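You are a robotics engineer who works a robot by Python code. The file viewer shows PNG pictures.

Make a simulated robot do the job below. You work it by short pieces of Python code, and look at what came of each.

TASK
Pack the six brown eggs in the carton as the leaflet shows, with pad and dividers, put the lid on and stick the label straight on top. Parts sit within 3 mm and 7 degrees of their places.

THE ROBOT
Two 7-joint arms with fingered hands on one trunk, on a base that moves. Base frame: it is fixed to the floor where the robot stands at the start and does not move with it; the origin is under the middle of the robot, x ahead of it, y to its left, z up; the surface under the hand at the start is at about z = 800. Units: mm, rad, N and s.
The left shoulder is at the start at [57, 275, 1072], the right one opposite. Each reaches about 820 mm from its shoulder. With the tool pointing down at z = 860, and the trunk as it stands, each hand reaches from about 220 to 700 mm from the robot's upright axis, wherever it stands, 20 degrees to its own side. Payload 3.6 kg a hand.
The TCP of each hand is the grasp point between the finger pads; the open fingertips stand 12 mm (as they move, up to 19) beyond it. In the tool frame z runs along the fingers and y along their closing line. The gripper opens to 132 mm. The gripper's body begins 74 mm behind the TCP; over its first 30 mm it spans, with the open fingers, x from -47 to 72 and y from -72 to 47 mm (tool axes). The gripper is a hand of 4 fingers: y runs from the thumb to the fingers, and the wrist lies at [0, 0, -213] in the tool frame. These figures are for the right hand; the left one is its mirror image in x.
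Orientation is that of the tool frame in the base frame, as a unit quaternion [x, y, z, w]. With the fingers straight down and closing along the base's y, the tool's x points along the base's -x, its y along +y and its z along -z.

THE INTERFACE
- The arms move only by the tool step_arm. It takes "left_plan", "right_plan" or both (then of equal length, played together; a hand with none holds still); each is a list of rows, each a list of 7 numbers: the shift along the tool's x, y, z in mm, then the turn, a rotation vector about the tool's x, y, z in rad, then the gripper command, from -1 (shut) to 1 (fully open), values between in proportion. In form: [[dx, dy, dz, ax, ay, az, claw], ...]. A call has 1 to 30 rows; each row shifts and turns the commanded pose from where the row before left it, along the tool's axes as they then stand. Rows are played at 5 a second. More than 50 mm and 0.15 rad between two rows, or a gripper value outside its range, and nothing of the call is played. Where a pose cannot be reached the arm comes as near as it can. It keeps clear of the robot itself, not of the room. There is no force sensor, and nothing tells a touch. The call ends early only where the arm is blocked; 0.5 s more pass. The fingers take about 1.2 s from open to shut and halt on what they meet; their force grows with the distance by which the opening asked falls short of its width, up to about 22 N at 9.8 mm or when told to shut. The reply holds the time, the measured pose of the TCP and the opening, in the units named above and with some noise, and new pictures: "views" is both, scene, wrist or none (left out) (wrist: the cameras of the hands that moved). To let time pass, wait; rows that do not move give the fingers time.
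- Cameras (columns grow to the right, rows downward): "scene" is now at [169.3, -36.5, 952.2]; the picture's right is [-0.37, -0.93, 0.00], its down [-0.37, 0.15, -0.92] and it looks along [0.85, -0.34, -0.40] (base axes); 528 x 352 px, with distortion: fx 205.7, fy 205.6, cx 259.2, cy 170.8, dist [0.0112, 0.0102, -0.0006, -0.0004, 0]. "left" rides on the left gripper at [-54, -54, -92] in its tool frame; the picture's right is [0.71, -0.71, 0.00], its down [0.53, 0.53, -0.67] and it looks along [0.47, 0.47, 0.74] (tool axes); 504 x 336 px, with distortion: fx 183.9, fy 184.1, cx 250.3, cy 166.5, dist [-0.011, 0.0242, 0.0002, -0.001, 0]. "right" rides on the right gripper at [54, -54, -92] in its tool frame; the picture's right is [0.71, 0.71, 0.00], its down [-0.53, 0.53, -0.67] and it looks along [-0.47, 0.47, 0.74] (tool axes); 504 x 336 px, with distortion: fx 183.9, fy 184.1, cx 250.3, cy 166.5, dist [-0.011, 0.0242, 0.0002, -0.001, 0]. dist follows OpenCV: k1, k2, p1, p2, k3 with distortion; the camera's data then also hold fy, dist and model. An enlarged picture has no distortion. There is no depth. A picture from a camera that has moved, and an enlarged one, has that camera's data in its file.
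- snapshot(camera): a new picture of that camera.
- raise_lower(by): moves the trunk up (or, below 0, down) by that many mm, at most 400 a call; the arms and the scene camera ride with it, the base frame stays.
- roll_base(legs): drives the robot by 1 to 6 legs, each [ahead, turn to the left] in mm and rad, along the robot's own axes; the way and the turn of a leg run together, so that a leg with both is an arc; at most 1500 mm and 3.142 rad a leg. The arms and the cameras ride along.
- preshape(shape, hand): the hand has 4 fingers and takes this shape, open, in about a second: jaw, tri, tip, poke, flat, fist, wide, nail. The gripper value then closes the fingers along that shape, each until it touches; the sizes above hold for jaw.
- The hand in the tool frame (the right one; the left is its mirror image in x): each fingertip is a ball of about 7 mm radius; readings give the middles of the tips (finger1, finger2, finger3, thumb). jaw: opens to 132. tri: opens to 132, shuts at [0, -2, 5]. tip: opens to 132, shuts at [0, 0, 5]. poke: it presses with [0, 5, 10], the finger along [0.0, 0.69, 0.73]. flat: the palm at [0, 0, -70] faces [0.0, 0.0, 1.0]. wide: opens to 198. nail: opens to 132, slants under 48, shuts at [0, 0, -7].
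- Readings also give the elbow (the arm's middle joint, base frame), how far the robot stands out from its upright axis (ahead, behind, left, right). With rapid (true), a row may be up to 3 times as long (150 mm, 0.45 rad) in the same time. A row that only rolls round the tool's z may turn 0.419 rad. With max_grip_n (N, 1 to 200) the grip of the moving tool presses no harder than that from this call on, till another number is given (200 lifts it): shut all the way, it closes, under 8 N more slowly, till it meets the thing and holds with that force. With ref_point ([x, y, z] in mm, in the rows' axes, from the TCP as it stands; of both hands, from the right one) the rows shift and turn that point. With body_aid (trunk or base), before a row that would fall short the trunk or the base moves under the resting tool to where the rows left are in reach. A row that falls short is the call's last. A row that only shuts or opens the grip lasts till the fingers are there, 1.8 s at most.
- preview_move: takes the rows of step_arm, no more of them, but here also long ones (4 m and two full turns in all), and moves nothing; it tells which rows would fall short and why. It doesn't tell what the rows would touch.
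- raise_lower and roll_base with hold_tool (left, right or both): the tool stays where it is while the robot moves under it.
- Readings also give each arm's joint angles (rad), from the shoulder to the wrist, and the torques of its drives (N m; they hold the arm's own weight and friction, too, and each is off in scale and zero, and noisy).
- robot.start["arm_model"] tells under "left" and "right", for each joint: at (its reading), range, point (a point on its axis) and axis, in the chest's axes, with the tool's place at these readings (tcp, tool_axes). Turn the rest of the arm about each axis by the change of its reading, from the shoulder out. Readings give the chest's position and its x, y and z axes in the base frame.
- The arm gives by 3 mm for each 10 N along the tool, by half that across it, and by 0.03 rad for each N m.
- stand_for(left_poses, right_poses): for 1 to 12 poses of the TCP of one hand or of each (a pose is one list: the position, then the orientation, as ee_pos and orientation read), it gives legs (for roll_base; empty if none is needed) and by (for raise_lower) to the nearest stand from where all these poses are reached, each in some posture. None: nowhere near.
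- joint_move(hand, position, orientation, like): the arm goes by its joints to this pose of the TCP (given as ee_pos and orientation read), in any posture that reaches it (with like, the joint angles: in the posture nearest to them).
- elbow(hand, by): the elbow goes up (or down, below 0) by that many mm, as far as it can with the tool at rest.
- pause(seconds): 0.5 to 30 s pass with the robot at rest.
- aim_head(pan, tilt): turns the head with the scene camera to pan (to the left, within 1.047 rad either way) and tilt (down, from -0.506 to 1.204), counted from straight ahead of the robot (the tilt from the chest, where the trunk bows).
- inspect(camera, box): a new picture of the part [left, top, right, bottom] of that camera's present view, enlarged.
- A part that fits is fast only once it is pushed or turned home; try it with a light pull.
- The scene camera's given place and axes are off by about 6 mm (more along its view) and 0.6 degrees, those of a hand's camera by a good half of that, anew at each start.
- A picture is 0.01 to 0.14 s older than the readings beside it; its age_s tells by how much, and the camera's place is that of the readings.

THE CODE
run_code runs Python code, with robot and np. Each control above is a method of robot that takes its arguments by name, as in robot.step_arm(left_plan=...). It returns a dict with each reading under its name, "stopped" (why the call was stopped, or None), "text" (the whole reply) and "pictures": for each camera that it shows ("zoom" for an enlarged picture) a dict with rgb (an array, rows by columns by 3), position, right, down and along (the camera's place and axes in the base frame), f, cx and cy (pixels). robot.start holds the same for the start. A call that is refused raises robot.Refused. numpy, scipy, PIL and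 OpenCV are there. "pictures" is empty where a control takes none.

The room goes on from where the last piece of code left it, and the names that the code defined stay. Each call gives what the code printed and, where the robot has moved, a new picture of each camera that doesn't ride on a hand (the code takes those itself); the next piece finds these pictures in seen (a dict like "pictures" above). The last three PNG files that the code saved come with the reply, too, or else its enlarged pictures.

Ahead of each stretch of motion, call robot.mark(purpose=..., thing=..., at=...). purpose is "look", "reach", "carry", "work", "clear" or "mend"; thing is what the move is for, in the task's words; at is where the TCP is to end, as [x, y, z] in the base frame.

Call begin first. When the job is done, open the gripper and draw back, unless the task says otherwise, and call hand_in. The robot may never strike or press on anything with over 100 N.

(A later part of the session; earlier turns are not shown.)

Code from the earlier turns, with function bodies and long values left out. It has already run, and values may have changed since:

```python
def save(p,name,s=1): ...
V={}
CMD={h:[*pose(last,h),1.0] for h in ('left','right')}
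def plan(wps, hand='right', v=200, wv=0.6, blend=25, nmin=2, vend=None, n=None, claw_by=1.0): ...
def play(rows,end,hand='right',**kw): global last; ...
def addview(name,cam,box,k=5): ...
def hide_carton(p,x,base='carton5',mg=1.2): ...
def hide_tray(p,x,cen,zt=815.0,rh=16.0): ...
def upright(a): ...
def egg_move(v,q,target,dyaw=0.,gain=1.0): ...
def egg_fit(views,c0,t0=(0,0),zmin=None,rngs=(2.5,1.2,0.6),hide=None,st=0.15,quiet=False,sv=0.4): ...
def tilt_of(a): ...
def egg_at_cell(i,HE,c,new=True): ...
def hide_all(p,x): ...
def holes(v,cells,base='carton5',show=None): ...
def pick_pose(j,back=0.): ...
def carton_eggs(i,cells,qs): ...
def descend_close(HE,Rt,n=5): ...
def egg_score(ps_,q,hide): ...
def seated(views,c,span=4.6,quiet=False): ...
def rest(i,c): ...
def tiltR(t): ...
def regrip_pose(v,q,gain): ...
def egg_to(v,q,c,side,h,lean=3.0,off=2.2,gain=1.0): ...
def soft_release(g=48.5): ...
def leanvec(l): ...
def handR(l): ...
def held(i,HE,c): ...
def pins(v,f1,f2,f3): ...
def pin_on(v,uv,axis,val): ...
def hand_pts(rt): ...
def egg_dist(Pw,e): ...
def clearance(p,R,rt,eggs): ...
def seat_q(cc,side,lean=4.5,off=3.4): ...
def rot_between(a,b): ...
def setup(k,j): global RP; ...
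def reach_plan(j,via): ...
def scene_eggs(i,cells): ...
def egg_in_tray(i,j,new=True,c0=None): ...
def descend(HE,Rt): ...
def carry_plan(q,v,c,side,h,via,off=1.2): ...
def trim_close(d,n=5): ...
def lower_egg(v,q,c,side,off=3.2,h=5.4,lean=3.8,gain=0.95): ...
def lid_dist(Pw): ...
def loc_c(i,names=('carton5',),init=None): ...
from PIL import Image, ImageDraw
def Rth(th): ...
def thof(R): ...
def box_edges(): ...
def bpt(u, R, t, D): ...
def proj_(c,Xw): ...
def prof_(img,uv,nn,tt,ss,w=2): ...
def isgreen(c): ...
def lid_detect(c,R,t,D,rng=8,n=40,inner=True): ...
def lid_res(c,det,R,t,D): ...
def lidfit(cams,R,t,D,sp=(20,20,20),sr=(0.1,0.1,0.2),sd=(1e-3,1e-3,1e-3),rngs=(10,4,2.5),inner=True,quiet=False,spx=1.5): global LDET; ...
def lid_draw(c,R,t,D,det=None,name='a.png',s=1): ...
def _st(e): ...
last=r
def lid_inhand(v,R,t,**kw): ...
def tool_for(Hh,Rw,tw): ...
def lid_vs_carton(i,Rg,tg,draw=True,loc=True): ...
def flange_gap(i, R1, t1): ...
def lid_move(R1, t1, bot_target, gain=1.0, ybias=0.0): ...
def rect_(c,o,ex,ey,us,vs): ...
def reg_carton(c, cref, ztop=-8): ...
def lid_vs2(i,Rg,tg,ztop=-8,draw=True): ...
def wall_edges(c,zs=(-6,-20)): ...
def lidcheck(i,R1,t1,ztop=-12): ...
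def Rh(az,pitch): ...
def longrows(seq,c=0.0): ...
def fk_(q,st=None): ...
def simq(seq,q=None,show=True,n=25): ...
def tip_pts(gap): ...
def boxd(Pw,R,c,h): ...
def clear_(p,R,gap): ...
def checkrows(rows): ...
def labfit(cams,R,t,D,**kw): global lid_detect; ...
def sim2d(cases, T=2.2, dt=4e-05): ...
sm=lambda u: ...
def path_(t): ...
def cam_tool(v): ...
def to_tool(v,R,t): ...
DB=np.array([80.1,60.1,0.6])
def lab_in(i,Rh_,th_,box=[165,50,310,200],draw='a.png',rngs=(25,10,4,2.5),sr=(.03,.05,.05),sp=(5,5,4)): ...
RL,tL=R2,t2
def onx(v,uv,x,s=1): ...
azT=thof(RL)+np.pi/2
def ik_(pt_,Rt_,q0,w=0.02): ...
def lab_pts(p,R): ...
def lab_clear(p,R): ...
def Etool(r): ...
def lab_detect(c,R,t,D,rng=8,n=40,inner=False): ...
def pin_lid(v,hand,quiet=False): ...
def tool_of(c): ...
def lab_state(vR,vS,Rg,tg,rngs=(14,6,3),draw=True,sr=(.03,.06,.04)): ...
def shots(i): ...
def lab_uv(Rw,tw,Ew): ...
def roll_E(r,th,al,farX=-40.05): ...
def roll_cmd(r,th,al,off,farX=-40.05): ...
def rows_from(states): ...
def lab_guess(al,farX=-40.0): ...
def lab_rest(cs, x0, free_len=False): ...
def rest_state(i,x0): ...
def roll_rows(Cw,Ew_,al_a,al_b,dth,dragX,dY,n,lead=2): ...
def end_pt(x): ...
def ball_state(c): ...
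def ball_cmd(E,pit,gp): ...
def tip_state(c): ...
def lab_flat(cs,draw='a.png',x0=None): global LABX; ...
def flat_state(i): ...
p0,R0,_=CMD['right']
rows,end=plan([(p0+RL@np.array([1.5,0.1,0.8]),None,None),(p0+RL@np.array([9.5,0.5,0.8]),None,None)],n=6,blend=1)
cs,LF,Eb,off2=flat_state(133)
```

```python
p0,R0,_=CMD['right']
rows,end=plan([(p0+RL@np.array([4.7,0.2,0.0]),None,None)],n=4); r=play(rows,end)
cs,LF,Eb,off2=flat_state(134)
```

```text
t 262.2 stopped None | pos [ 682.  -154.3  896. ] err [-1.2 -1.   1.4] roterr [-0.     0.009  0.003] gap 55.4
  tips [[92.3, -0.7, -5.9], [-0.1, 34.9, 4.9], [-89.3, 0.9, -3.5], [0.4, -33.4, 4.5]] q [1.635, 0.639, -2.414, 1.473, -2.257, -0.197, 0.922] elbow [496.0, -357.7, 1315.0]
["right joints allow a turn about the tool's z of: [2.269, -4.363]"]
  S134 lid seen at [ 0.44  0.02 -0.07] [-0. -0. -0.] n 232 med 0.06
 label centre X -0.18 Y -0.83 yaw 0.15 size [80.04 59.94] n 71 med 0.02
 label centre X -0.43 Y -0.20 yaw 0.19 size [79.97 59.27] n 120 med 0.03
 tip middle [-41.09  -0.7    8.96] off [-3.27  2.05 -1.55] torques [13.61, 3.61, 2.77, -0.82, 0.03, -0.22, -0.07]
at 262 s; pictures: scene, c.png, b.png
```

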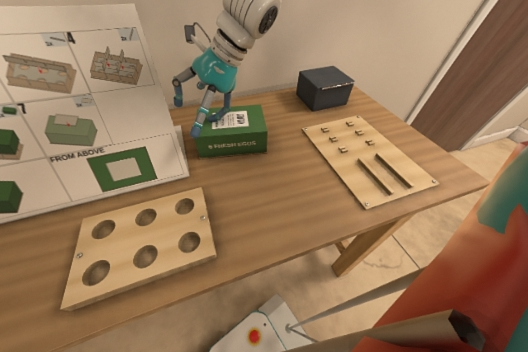

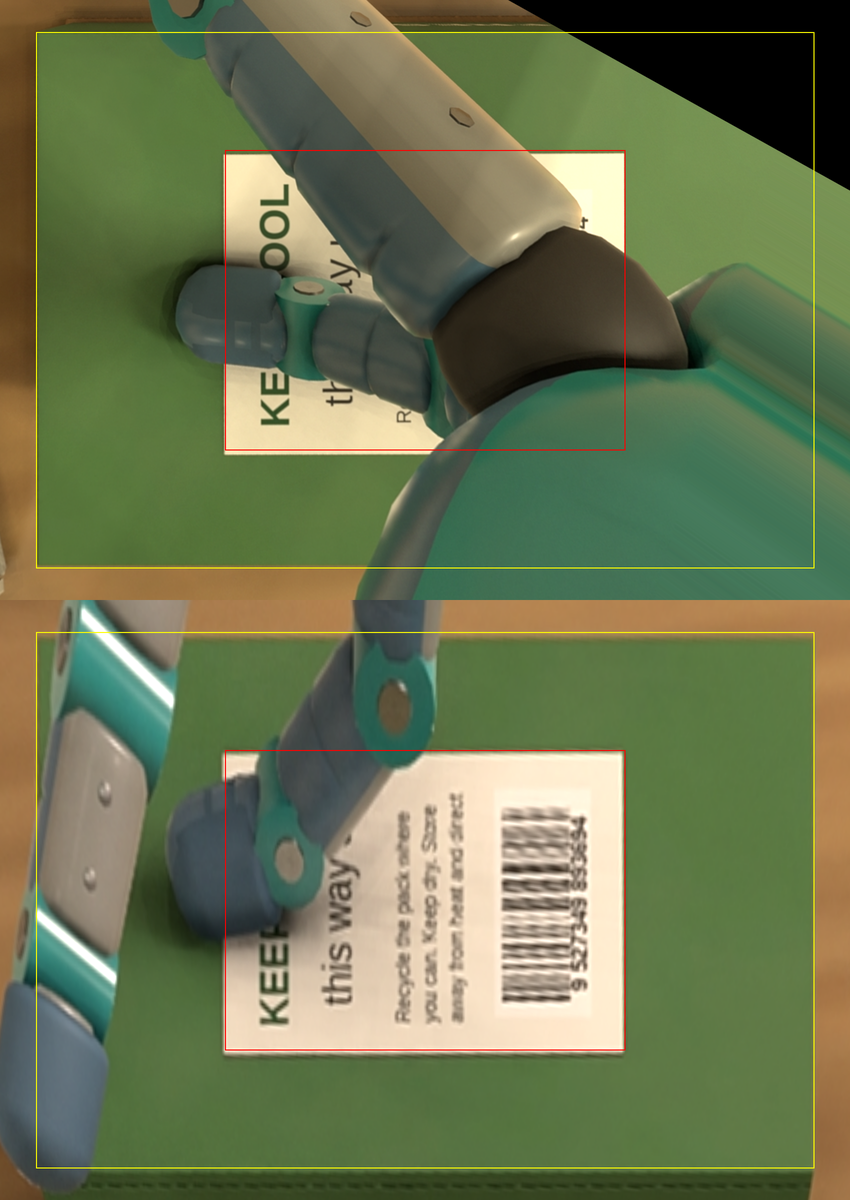

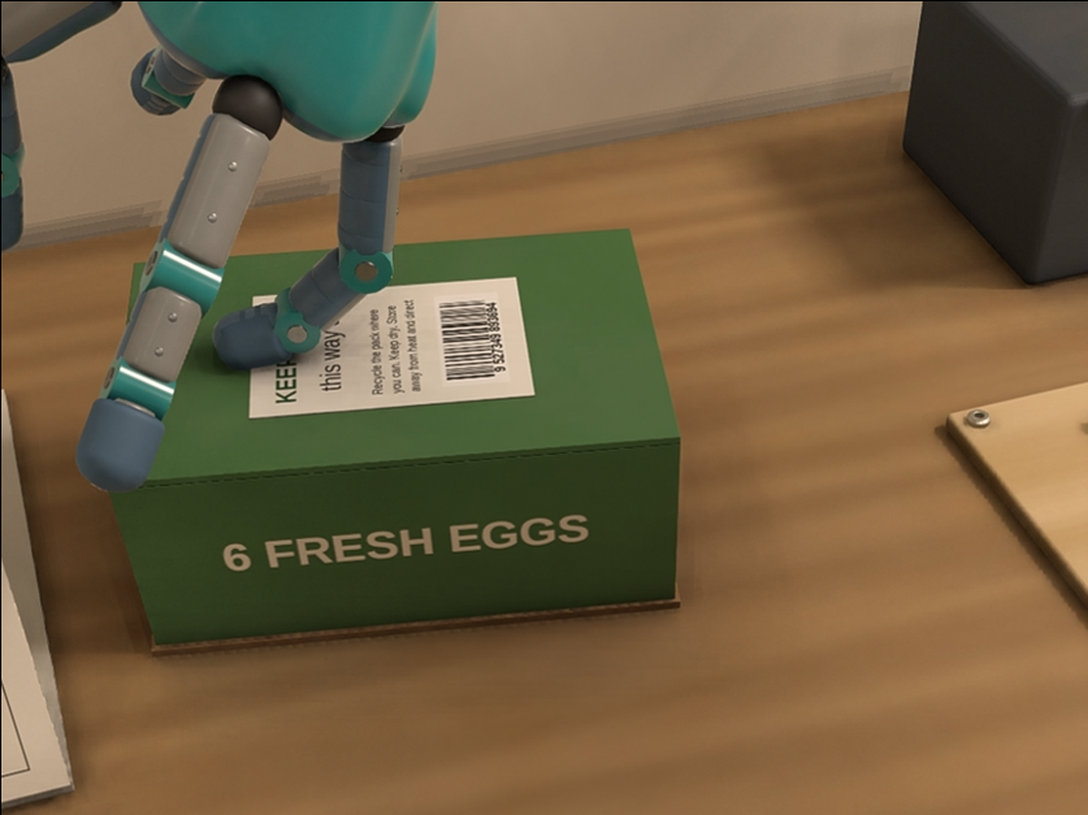

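```python
p0,R0,_=CMD['right']
L_=lambda x,y,z:p0+RL@np.array([x,y,z])
robot.mark(purpose='work',thing='label',at=[float(x) for x in L_(41,0.3,-10)])
rows,end=plan([(L_(-1.5,0,8),None,None),(L_(20,0.2,12),None,None),(L_(41,0.3,9),None,None),(L_(41,0.3,3.5),None,None)],v=70,blend=5)
rows=[list(map(float,x)) for x in rows]
keep=list(CMD['right']); CMD['right']=list(end); rows2,end=plan([(L_(41,0.3,-3.0),None,None)],n=3); CMD['right']=keep
rows=rows+[list(map(float,x)) for x in rows2]; print(len(rows)); r=play(rows,end,max_grip_n=22)
cs,LF,Eb,off2=flat_state(135)
```

```text
10
t 264.6 stopped None | pos [ 664.5 -192.8  893.2] err [ 0.  -3.   1.6] roterr [-0.003  0.008  0.001] gap 53.9
  tips [[92.3, -0.7, -5.9], [0.3, 31.1, 4.9], [-89.3, 0.9, -3.5], [0.4, -33.4, 4.5]] q [1.606, 0.757, -2.398, 1.553, -2.269, -0.185, 0.826] elbow [481.9, -393.1, 1313.4]
["right joints allow a turn about the tool's z of: [2.443, -4.189]"]
  S135 lid seen at [ 0.28  0.15 -0.14] [-0.    -0.    -0.001] n 262 med 0.06
 label centre X 0.32 Y -0.84 yaw 0.07 size [80.02 59.89] n 111 med 0.03
 label centre X 0.33 Y -0.23 yaw 0.14 size [79.99 59.25] n 118 med 0.05
 tip middle [-2.16  0.57  8.81] off [-4.27  1.48 -2.17] torques [12.62, 2.11, 2.79, -0.35, 0.11, -0.13, -0.03]
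at 265 s; pictures: scene, c.png, b.png
```

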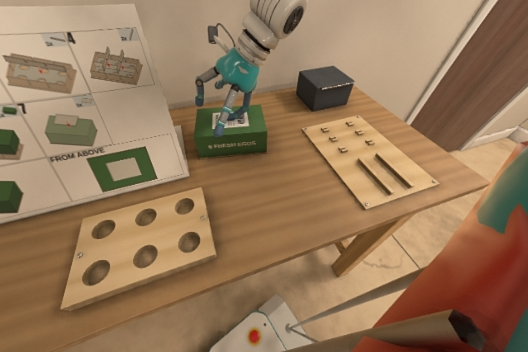

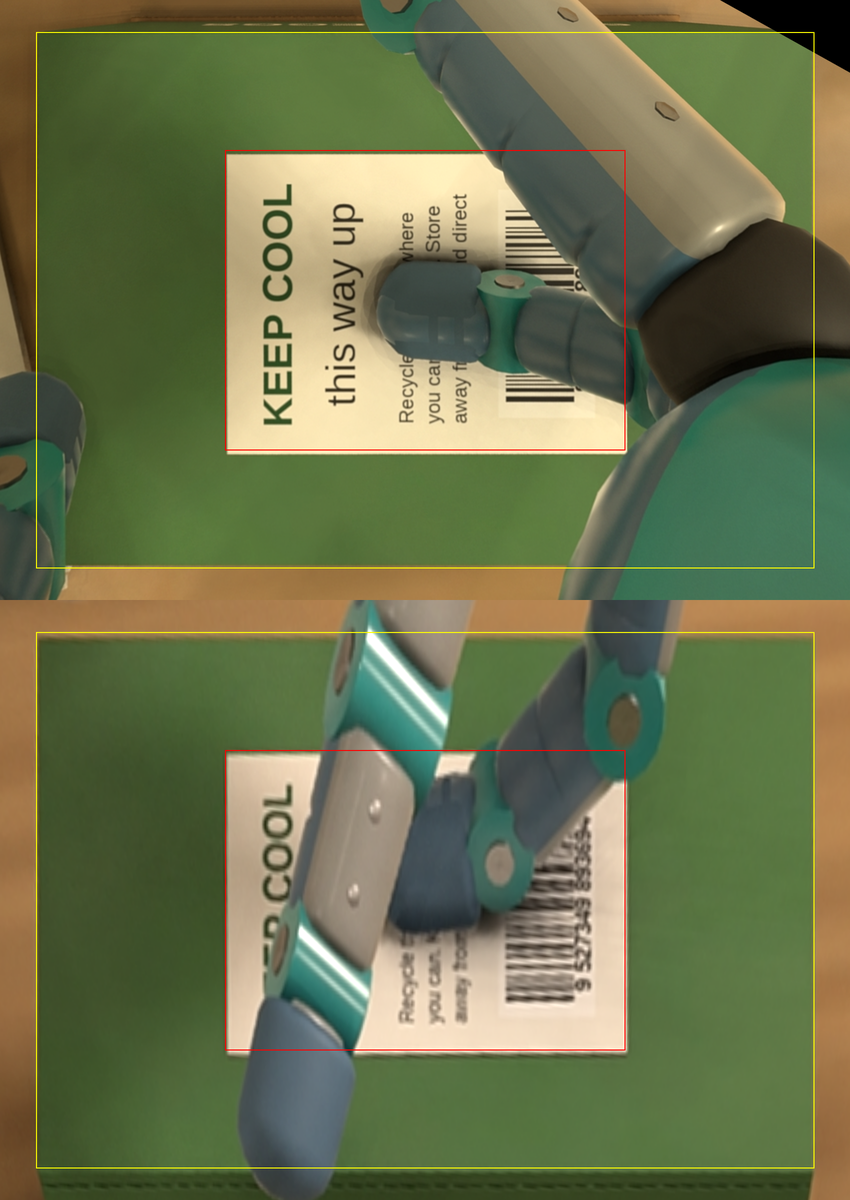

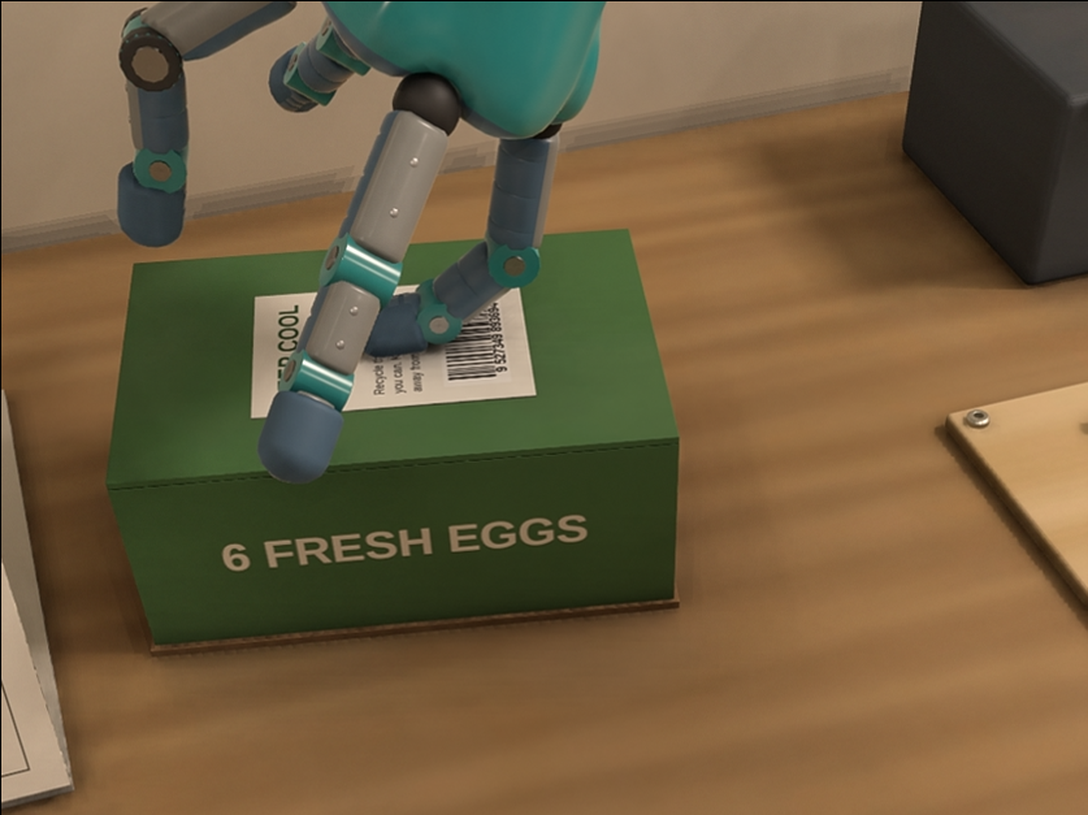

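```python
p0,R0,_=CMD['right']
rows,end=plan([(p0+RL@np.array([5.0,0,-9.0]),None,None)],n=5); r=play(rows,end)
cs,LF,Eb,off2=flat_state(136)
```

```text
t 266.1 stopped None | pos [ 661.9 -195.4  889.7] err [-0.3 -1.2  7.1] roterr [-0.003  0.007  0.005] gap 51.5
  tips [[92.3, -0.7, -5.9], [-0.5, 27.0, 4.4], [-89.3, 0.9, -3.5], [0.4, -33.4, 4.5]] q [1.59, 0.763, -2.393, 1.548, -2.269, -0.185, 0.812] elbow [480.9, -396.4, 1311.6]
["right joints allow a turn about the tool's z of: [2.443, -4.189]"]
  S136 lid seen at [ 0.21  0.09 -0.21] [-0.    -0.    -0.001] n 260 med 0.06
 label centre X 0.34 Y -0.83 yaw 0.06 size [79.99 59.87] n 115 med 0.02
 label centre X 0.34 Y -0.31 yaw 0.15 size [79.98 59.2 ] n 114 med 0.06
 tip middle [-1.37 -0.21  7.46] off [-3.09  1.44 -7.  ] torques [7.68, 1.55, -0.08, 0.55, -0.09, 0.67, -0.02]
at 266 s; pictures: scene, c.png, b.png
```

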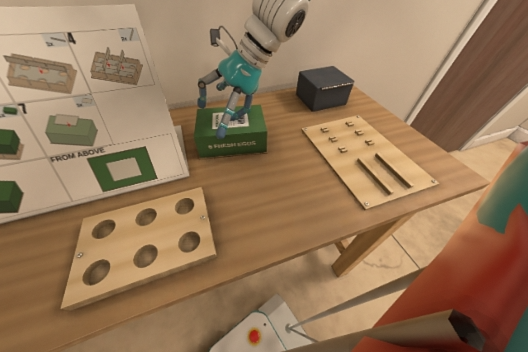

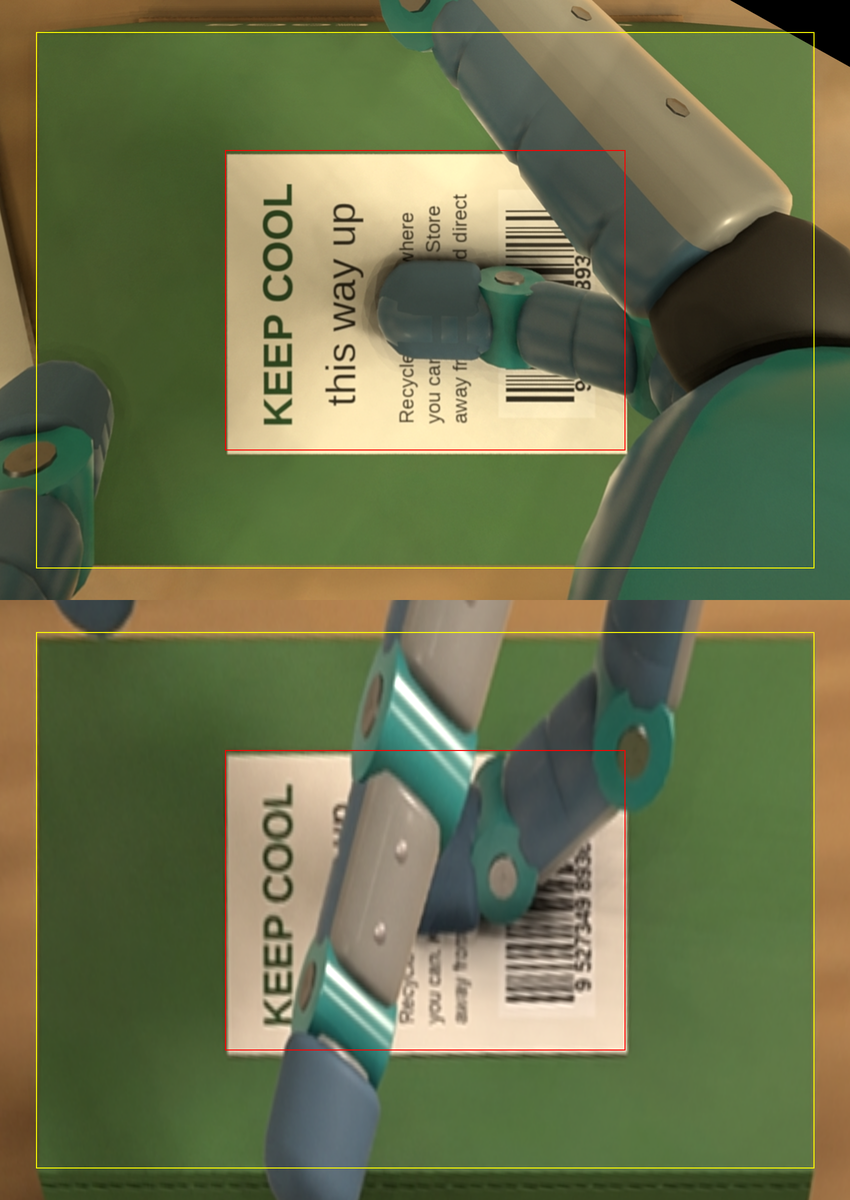

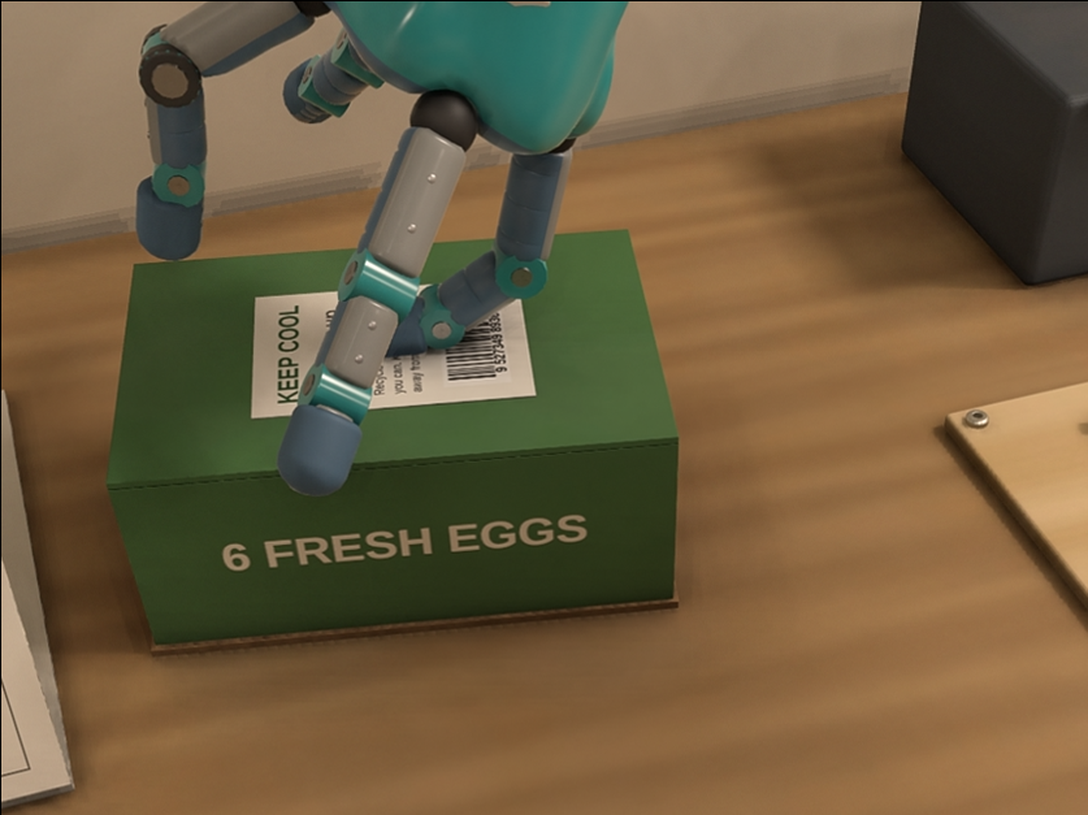

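```python
p0,R0,_=CMD['right']
st=[(p0+RL@np.array(d),R0,CMD['right'][2]) for d in([-1.5,0,2.7],[-3.8,0,6.8],[-5.3,0,9.8],[-5.5,0,11.0],[-4.0,0,11.2],[-2.2,0,11.2],[-1.0,0,11.2])]
rows,end=rows_from(st); r=play(rows,end)
cs,LF,Eb,off2=flat_state(137)
```

```text
t 268.0 stopped None | pos [ 663.2 -191.6  898.9] err [0.6 1.7 5.1] roterr [-0.001  0.008  0.006] gap 58.0
  tips [[92.3, -0.7, -5.9], [0.6, 38.1, 6.6], [-89.3, 0.9, -3.5], [0.4, -33.4, 4.5]] q [1.618, 0.766, -2.405, 1.566, -2.264, -0.19, 0.82] elbow [481.0, -398.0, 1318.9]
["right joints allow a turn about the tool's z of: [2.443, -4.189]"]
  S137 lid seen at [ 1.57  0.08 -0.11] [-0. -0.  0.] n 263 med 0.05
 label centre X 0.34 Y -0.86 yaw 0.03 size [79.96 59.88] n 112 med 0.03
 label centre X 0.38 Y -0.30 yaw 0.10 size [79.97 59.19] n 122 med 0.04
 tip middle [2.48 0.59 7.77] off [-0.24  1.74 -4.41] torques [9.09, 3.19, 0.34, 0.08, -0.1, 0.6, -0.04]
at 268 s; pictures: scene, c.png, b.png
```

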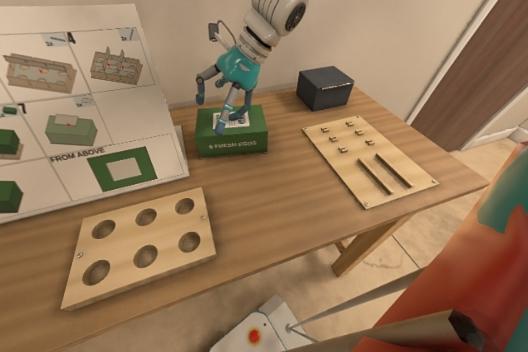

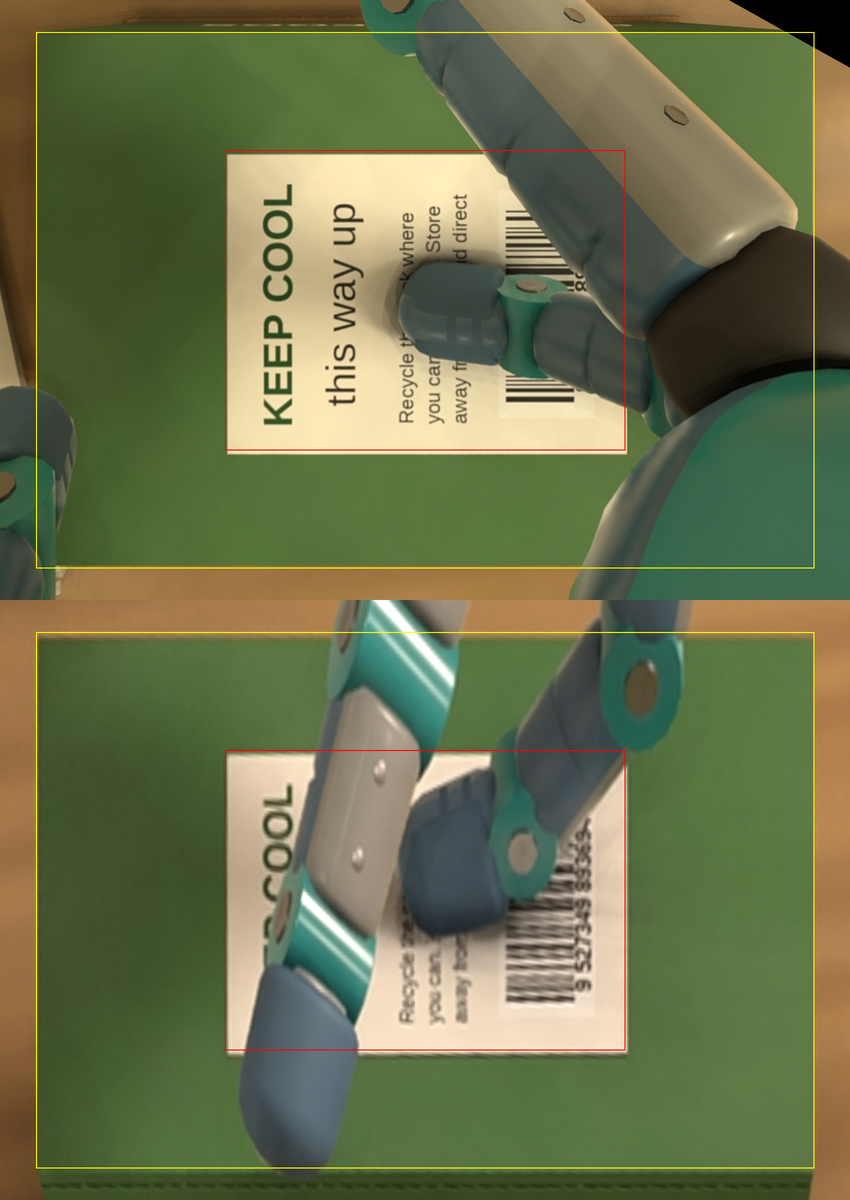

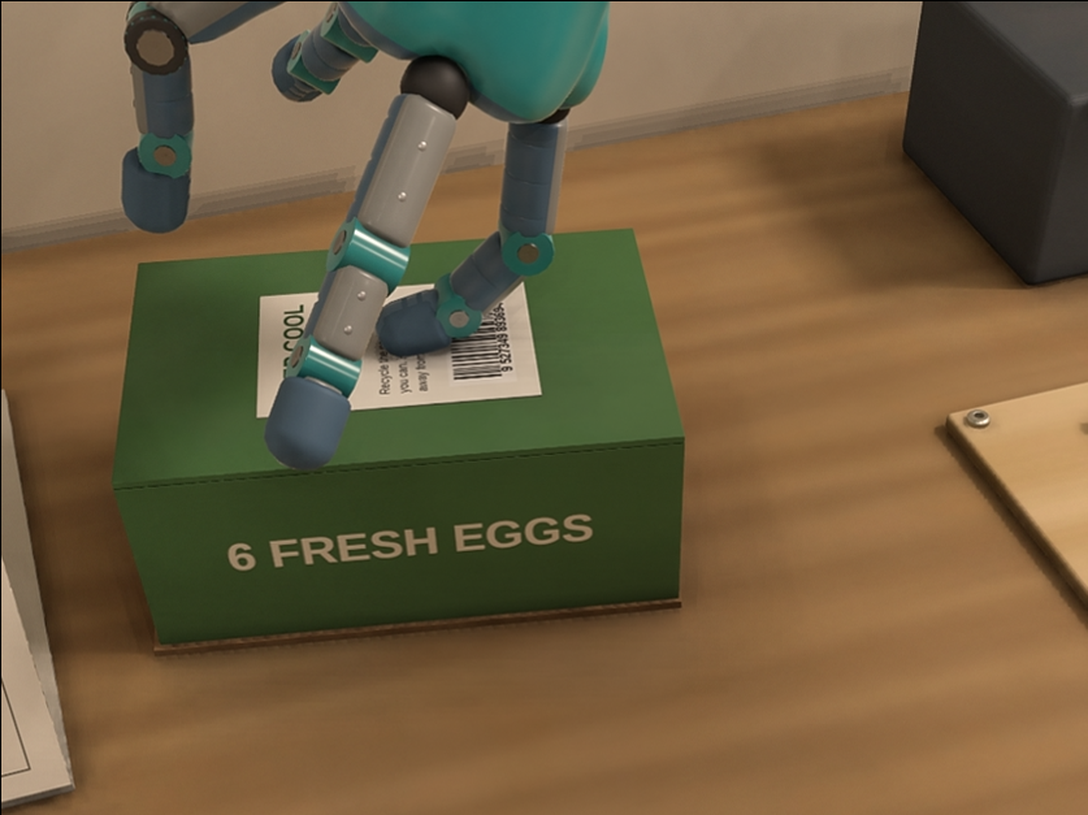

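```python
p0,R0,c0=CMD['right']
D_=[(-1,0,4),(1,0,9),(9,0,12),(18,0,11),(22,0,7),(22.5,0,2),(24,0,-3),(25.5,0,-6.5),(25.5,0,-7),(23,0,-1),(21,0,7),(12,0,12),(-4,0,13),(-20,0,13),(-29,0,11),(-32,0,7),(-31.5,0,2),(-30,0,-3),(-28.5,0,-6.5),(-28.5,0,-7),(-31,0,-1),(-33,0,7),(-33,0,13)]
rows,end=rows_from([(p0+RL@np.array(d,float),R0,c0) for d in D_])
robot.mark(purpose='work',thing='label',at=[float(x) for x in p0+RL@np.array([-28.5,0,-7])])
up=end[0]+RL@np.array([18,0,35.]); fin=end[0]+RL@np.array([125,-30,120.])
keep=list(CMD['right']); pv=robot.preview_move(right_plan=rows+[[float(x) for x in np.r_[R0.T@(up-end[0]),0,0,0,c0]],[float(x) for x in np.r_[R0.T@(fin-up),0,0,0,1.0]]])['text']; print(pv[:80])
r=play(rows,end)
cs,LF,Eb,off2=flat_state(138)
```

```text
right hand would fall short: row 25 (row 25: joint 3, 5 at its end (1 is at the 
t 273.5 stopped None | pos [ 676.5 -166.8  906.3] err [-1.4 -2.7 -0.5] roterr [-0.001  0.007  0.003] gap 55.6
  tips [[92.3, -0.7, -5.9], [-0.1, 34.9, 6.0], [-91.5, 0.0, -5.0], [0.4, -33.4, 4.5]] q [1.665, 0.695, -2.414, 1.538, -2.285, -0.188, 0.927] elbow [490.4, -373.2, 1323.9]
["right joints allow a turn about the tool's z of: [2.269, -4.363]"]
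  S138 lid seen at [ 1.02  0.26 -0.13] [-0. -0.  0.] n 261 med 0.06
 label centre X 0.37 Y -0.79 yaw 0.13 size [80.03 59.92] n 82 med 0.03
 label centre X 0.36 Y -0.17 yaw 0.07 size [79.98 59.24] n 140 med 0.02
 tip middle [-29.23  -1.13  19.21] off [-3.77  2.78 -0.49] torques [14.6, 3.18, 3.29, -0.62, 0.09, -0.27, 0.02]
at 273 s; pictures: scene, c.png, b.png
```

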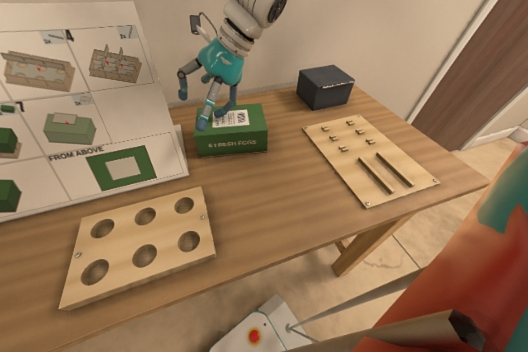

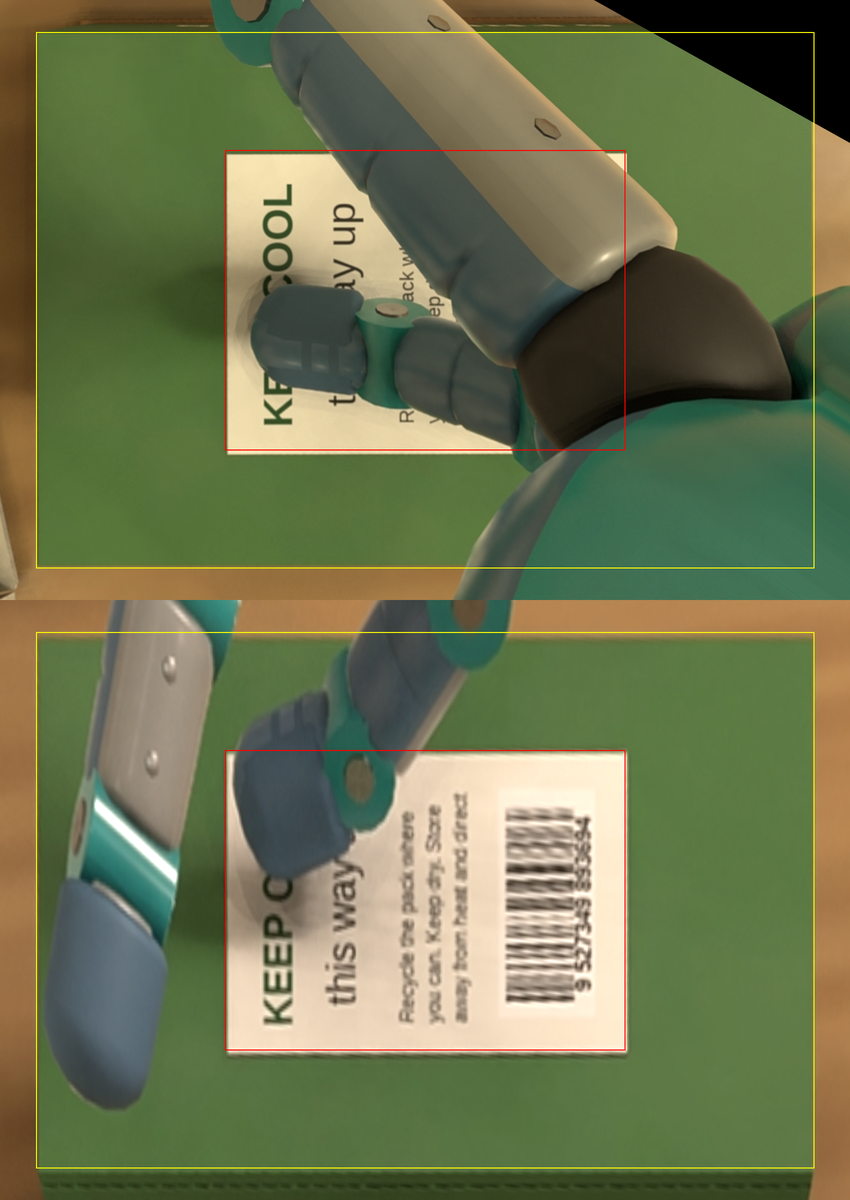

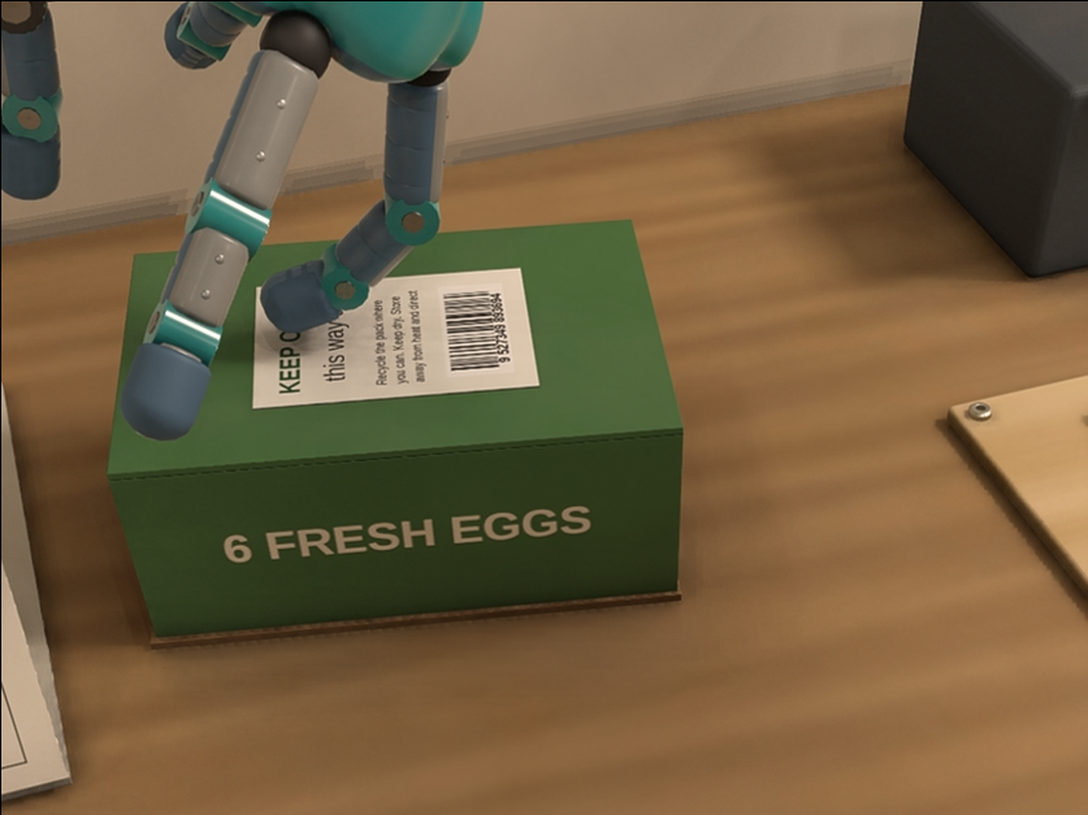

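```python
p0,R0,c0=CMD['right']
wps=[(p0+RL@np.array([22,-2,32.]),Rh(azT,np.radians(48)),0.0),(p0+RL@np.array([150,-45,110.]),Rh(azT-0.15,np.radians(28)),1.0)]
rows,end=plan(wps,v=150,blend=20); checkrows(rows)
pv=robot.preview_move(right_plan=[list(map(float,x)) for x in rows])['text']; print(pv[:160])
if pv.startswith('every row'):
    robot.mark(purpose='clear',thing='label',at=[float(x) for x in end[0]])
    r=play(rows,end)
    addview('S139','scene',[170,70,300,180],6); save(V['S139'][0],'b.png',1.8)
    addview('R139','right',[110,0,400,260],5); save(V['R139'][0],'a.png',0.8)
    c=pin_lid('S139',False); LF=lab_flat([c],draw='c.png')
```

```text
[ 675. -169.  915.] gap 58 lid/disp/leaf/board [ 16. 220.  37.  65.]
[ 667. -179.  932.] gap 64 lid/disp/leaf/board [ 30. 216.  40.  79.]
[ 655. -193.  947.] gap 73 lid/disp/leaf/board [ 41. 207.  50.  90.]
[ 640. -207.  959.] gap 83 lid/disp/leaf/board [ 48. 199.  67.  97.]
[ 625. -222.  972.] gap 94 lid/disp/leaf/board [ 55. 193.  88. 104.]
[ 610. -237.  984.] gap 104 lid/disp/leaf/board [ 61. 190. 110. 110.]
[ 595. -251.  996.] gap 114 lid/disp/leaf/board [ 68. 190. 133. 116.]
[ 581. -264. 1007.] gap 124 lid/disp/leaf/board [ 77. 189. 155. 122.]
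[ 572. -273. 1014.] gap 129 lid/disp/leaf/board [ 85. 187. 169. 126.]
[ 569. -276. 1017.] gap 132 lid/disp/leaf/board [ 88. 186. 176. 127.]
every row is in reach
right fingertips at the last pose, as now bent (base frame): [[639.0, -337.0, 1020.0], [561.0, -288.0, 983.0], [491.0, -228.0, 1020.0], [5
t 275.9 stopped None | pos [ 566.2 -278.6 1018.8] err [-2.5 -2.3  2.1] roterr [-0.004  0.005 -0.003] gap 131.0
  tips [[92.3, -0.7, -5.9], [-0.3, 73.4, 5.1], [-91.5, 0.0, -5.0], [-0.2, -72.4, 4.8]] q [1.058, 1.599, -1.703, 2.135, -2.279, -0.197, 0.387] elbow [288.0, -575.7, 1310.1]
["right joints allow a turn about the tool's z of: [2.967, -3.84]"]
  S139 lid seen at [ 1.12  0.12 -0.01] [ 0.    -0.     0.001] n 280 med 0.04
 label centre X 0.36 Y -0.07 yaw 0.06 size [79.98 59.23] n 160 med 0.02
at 276 s; pictures: scene, b.png, a.png, c.png
```

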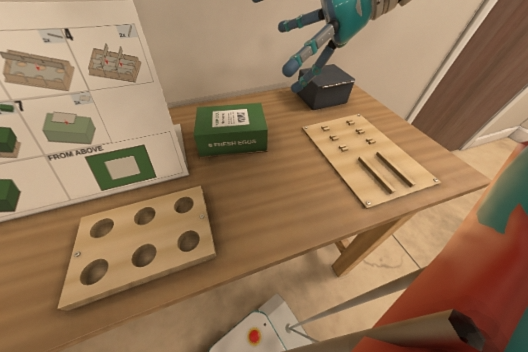

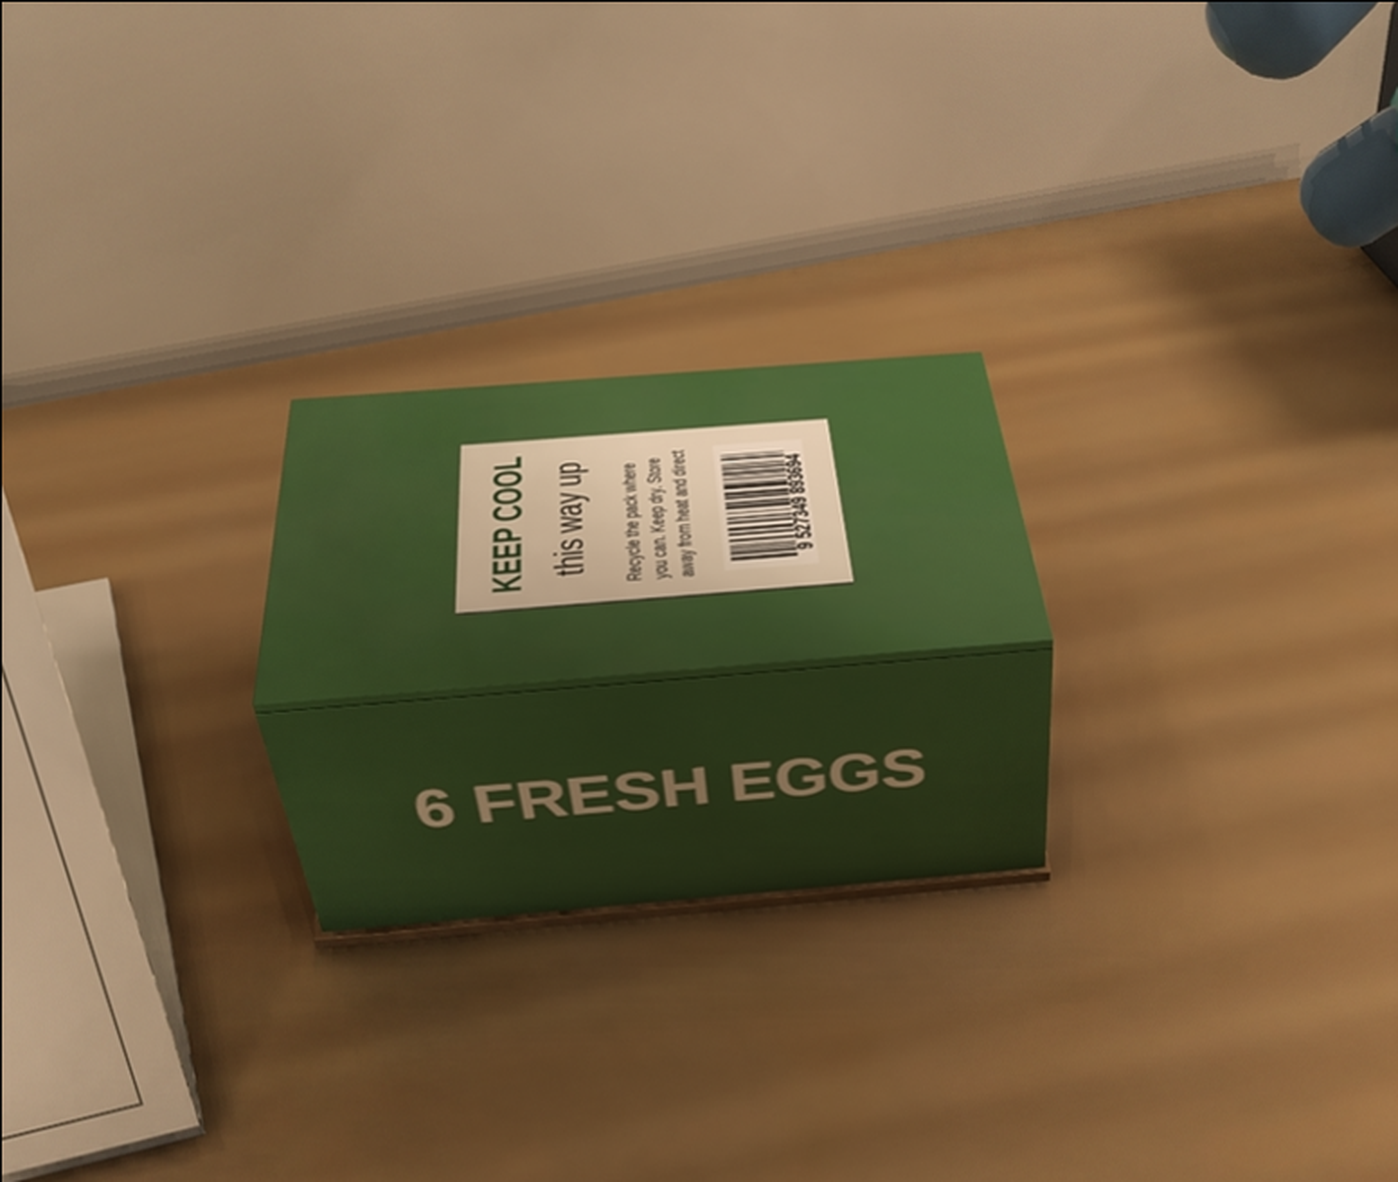

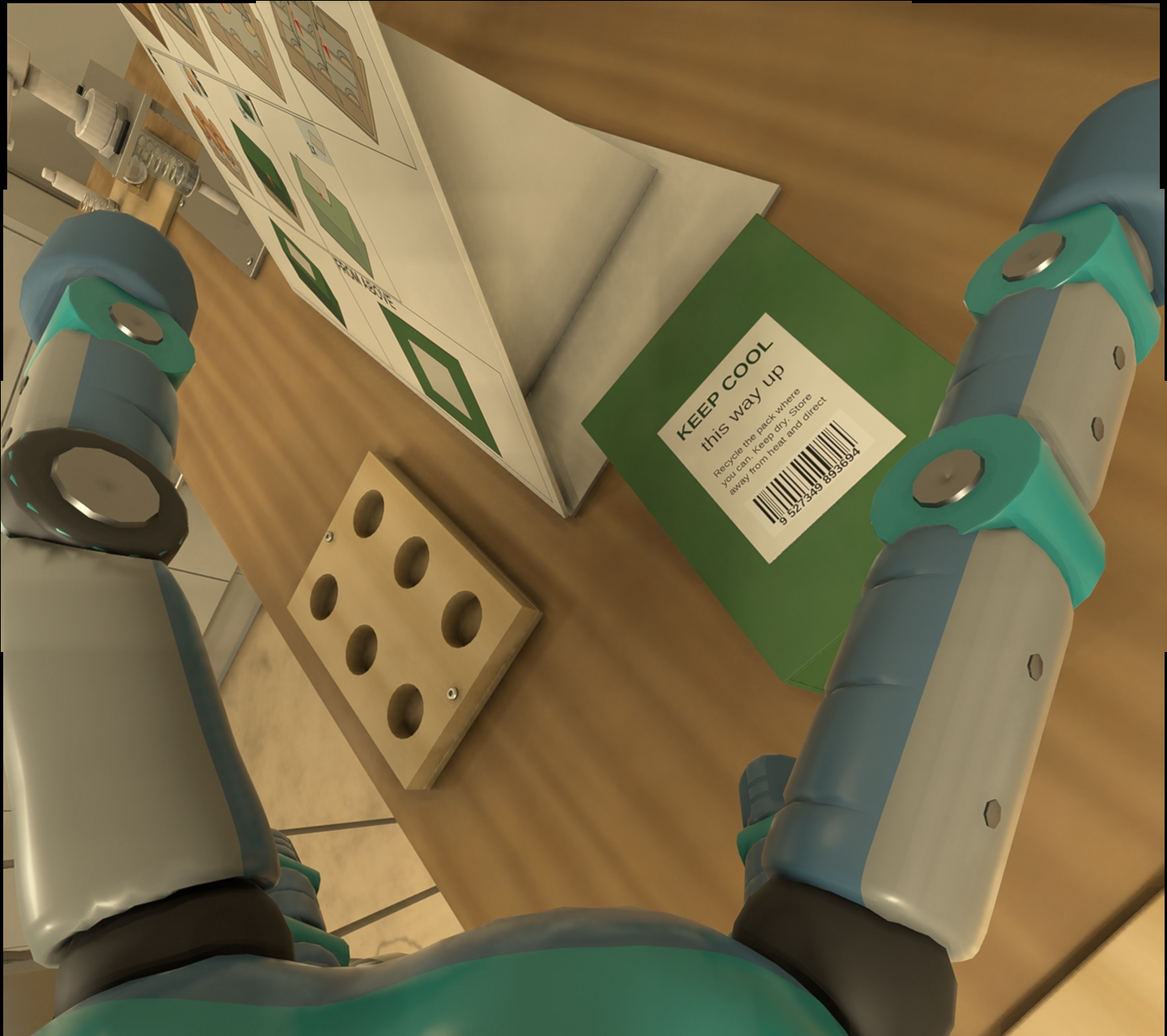

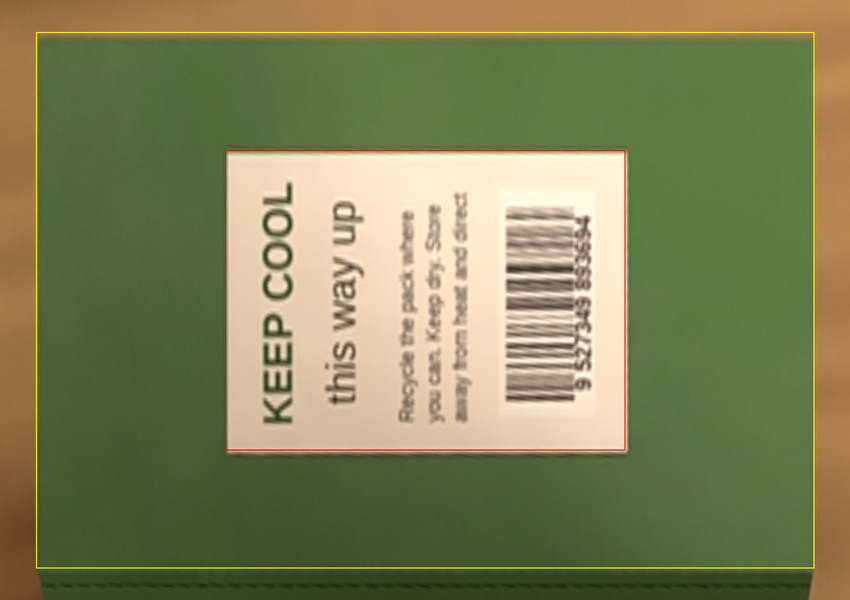

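Request:
hand_in()

```text
Handed in.
```

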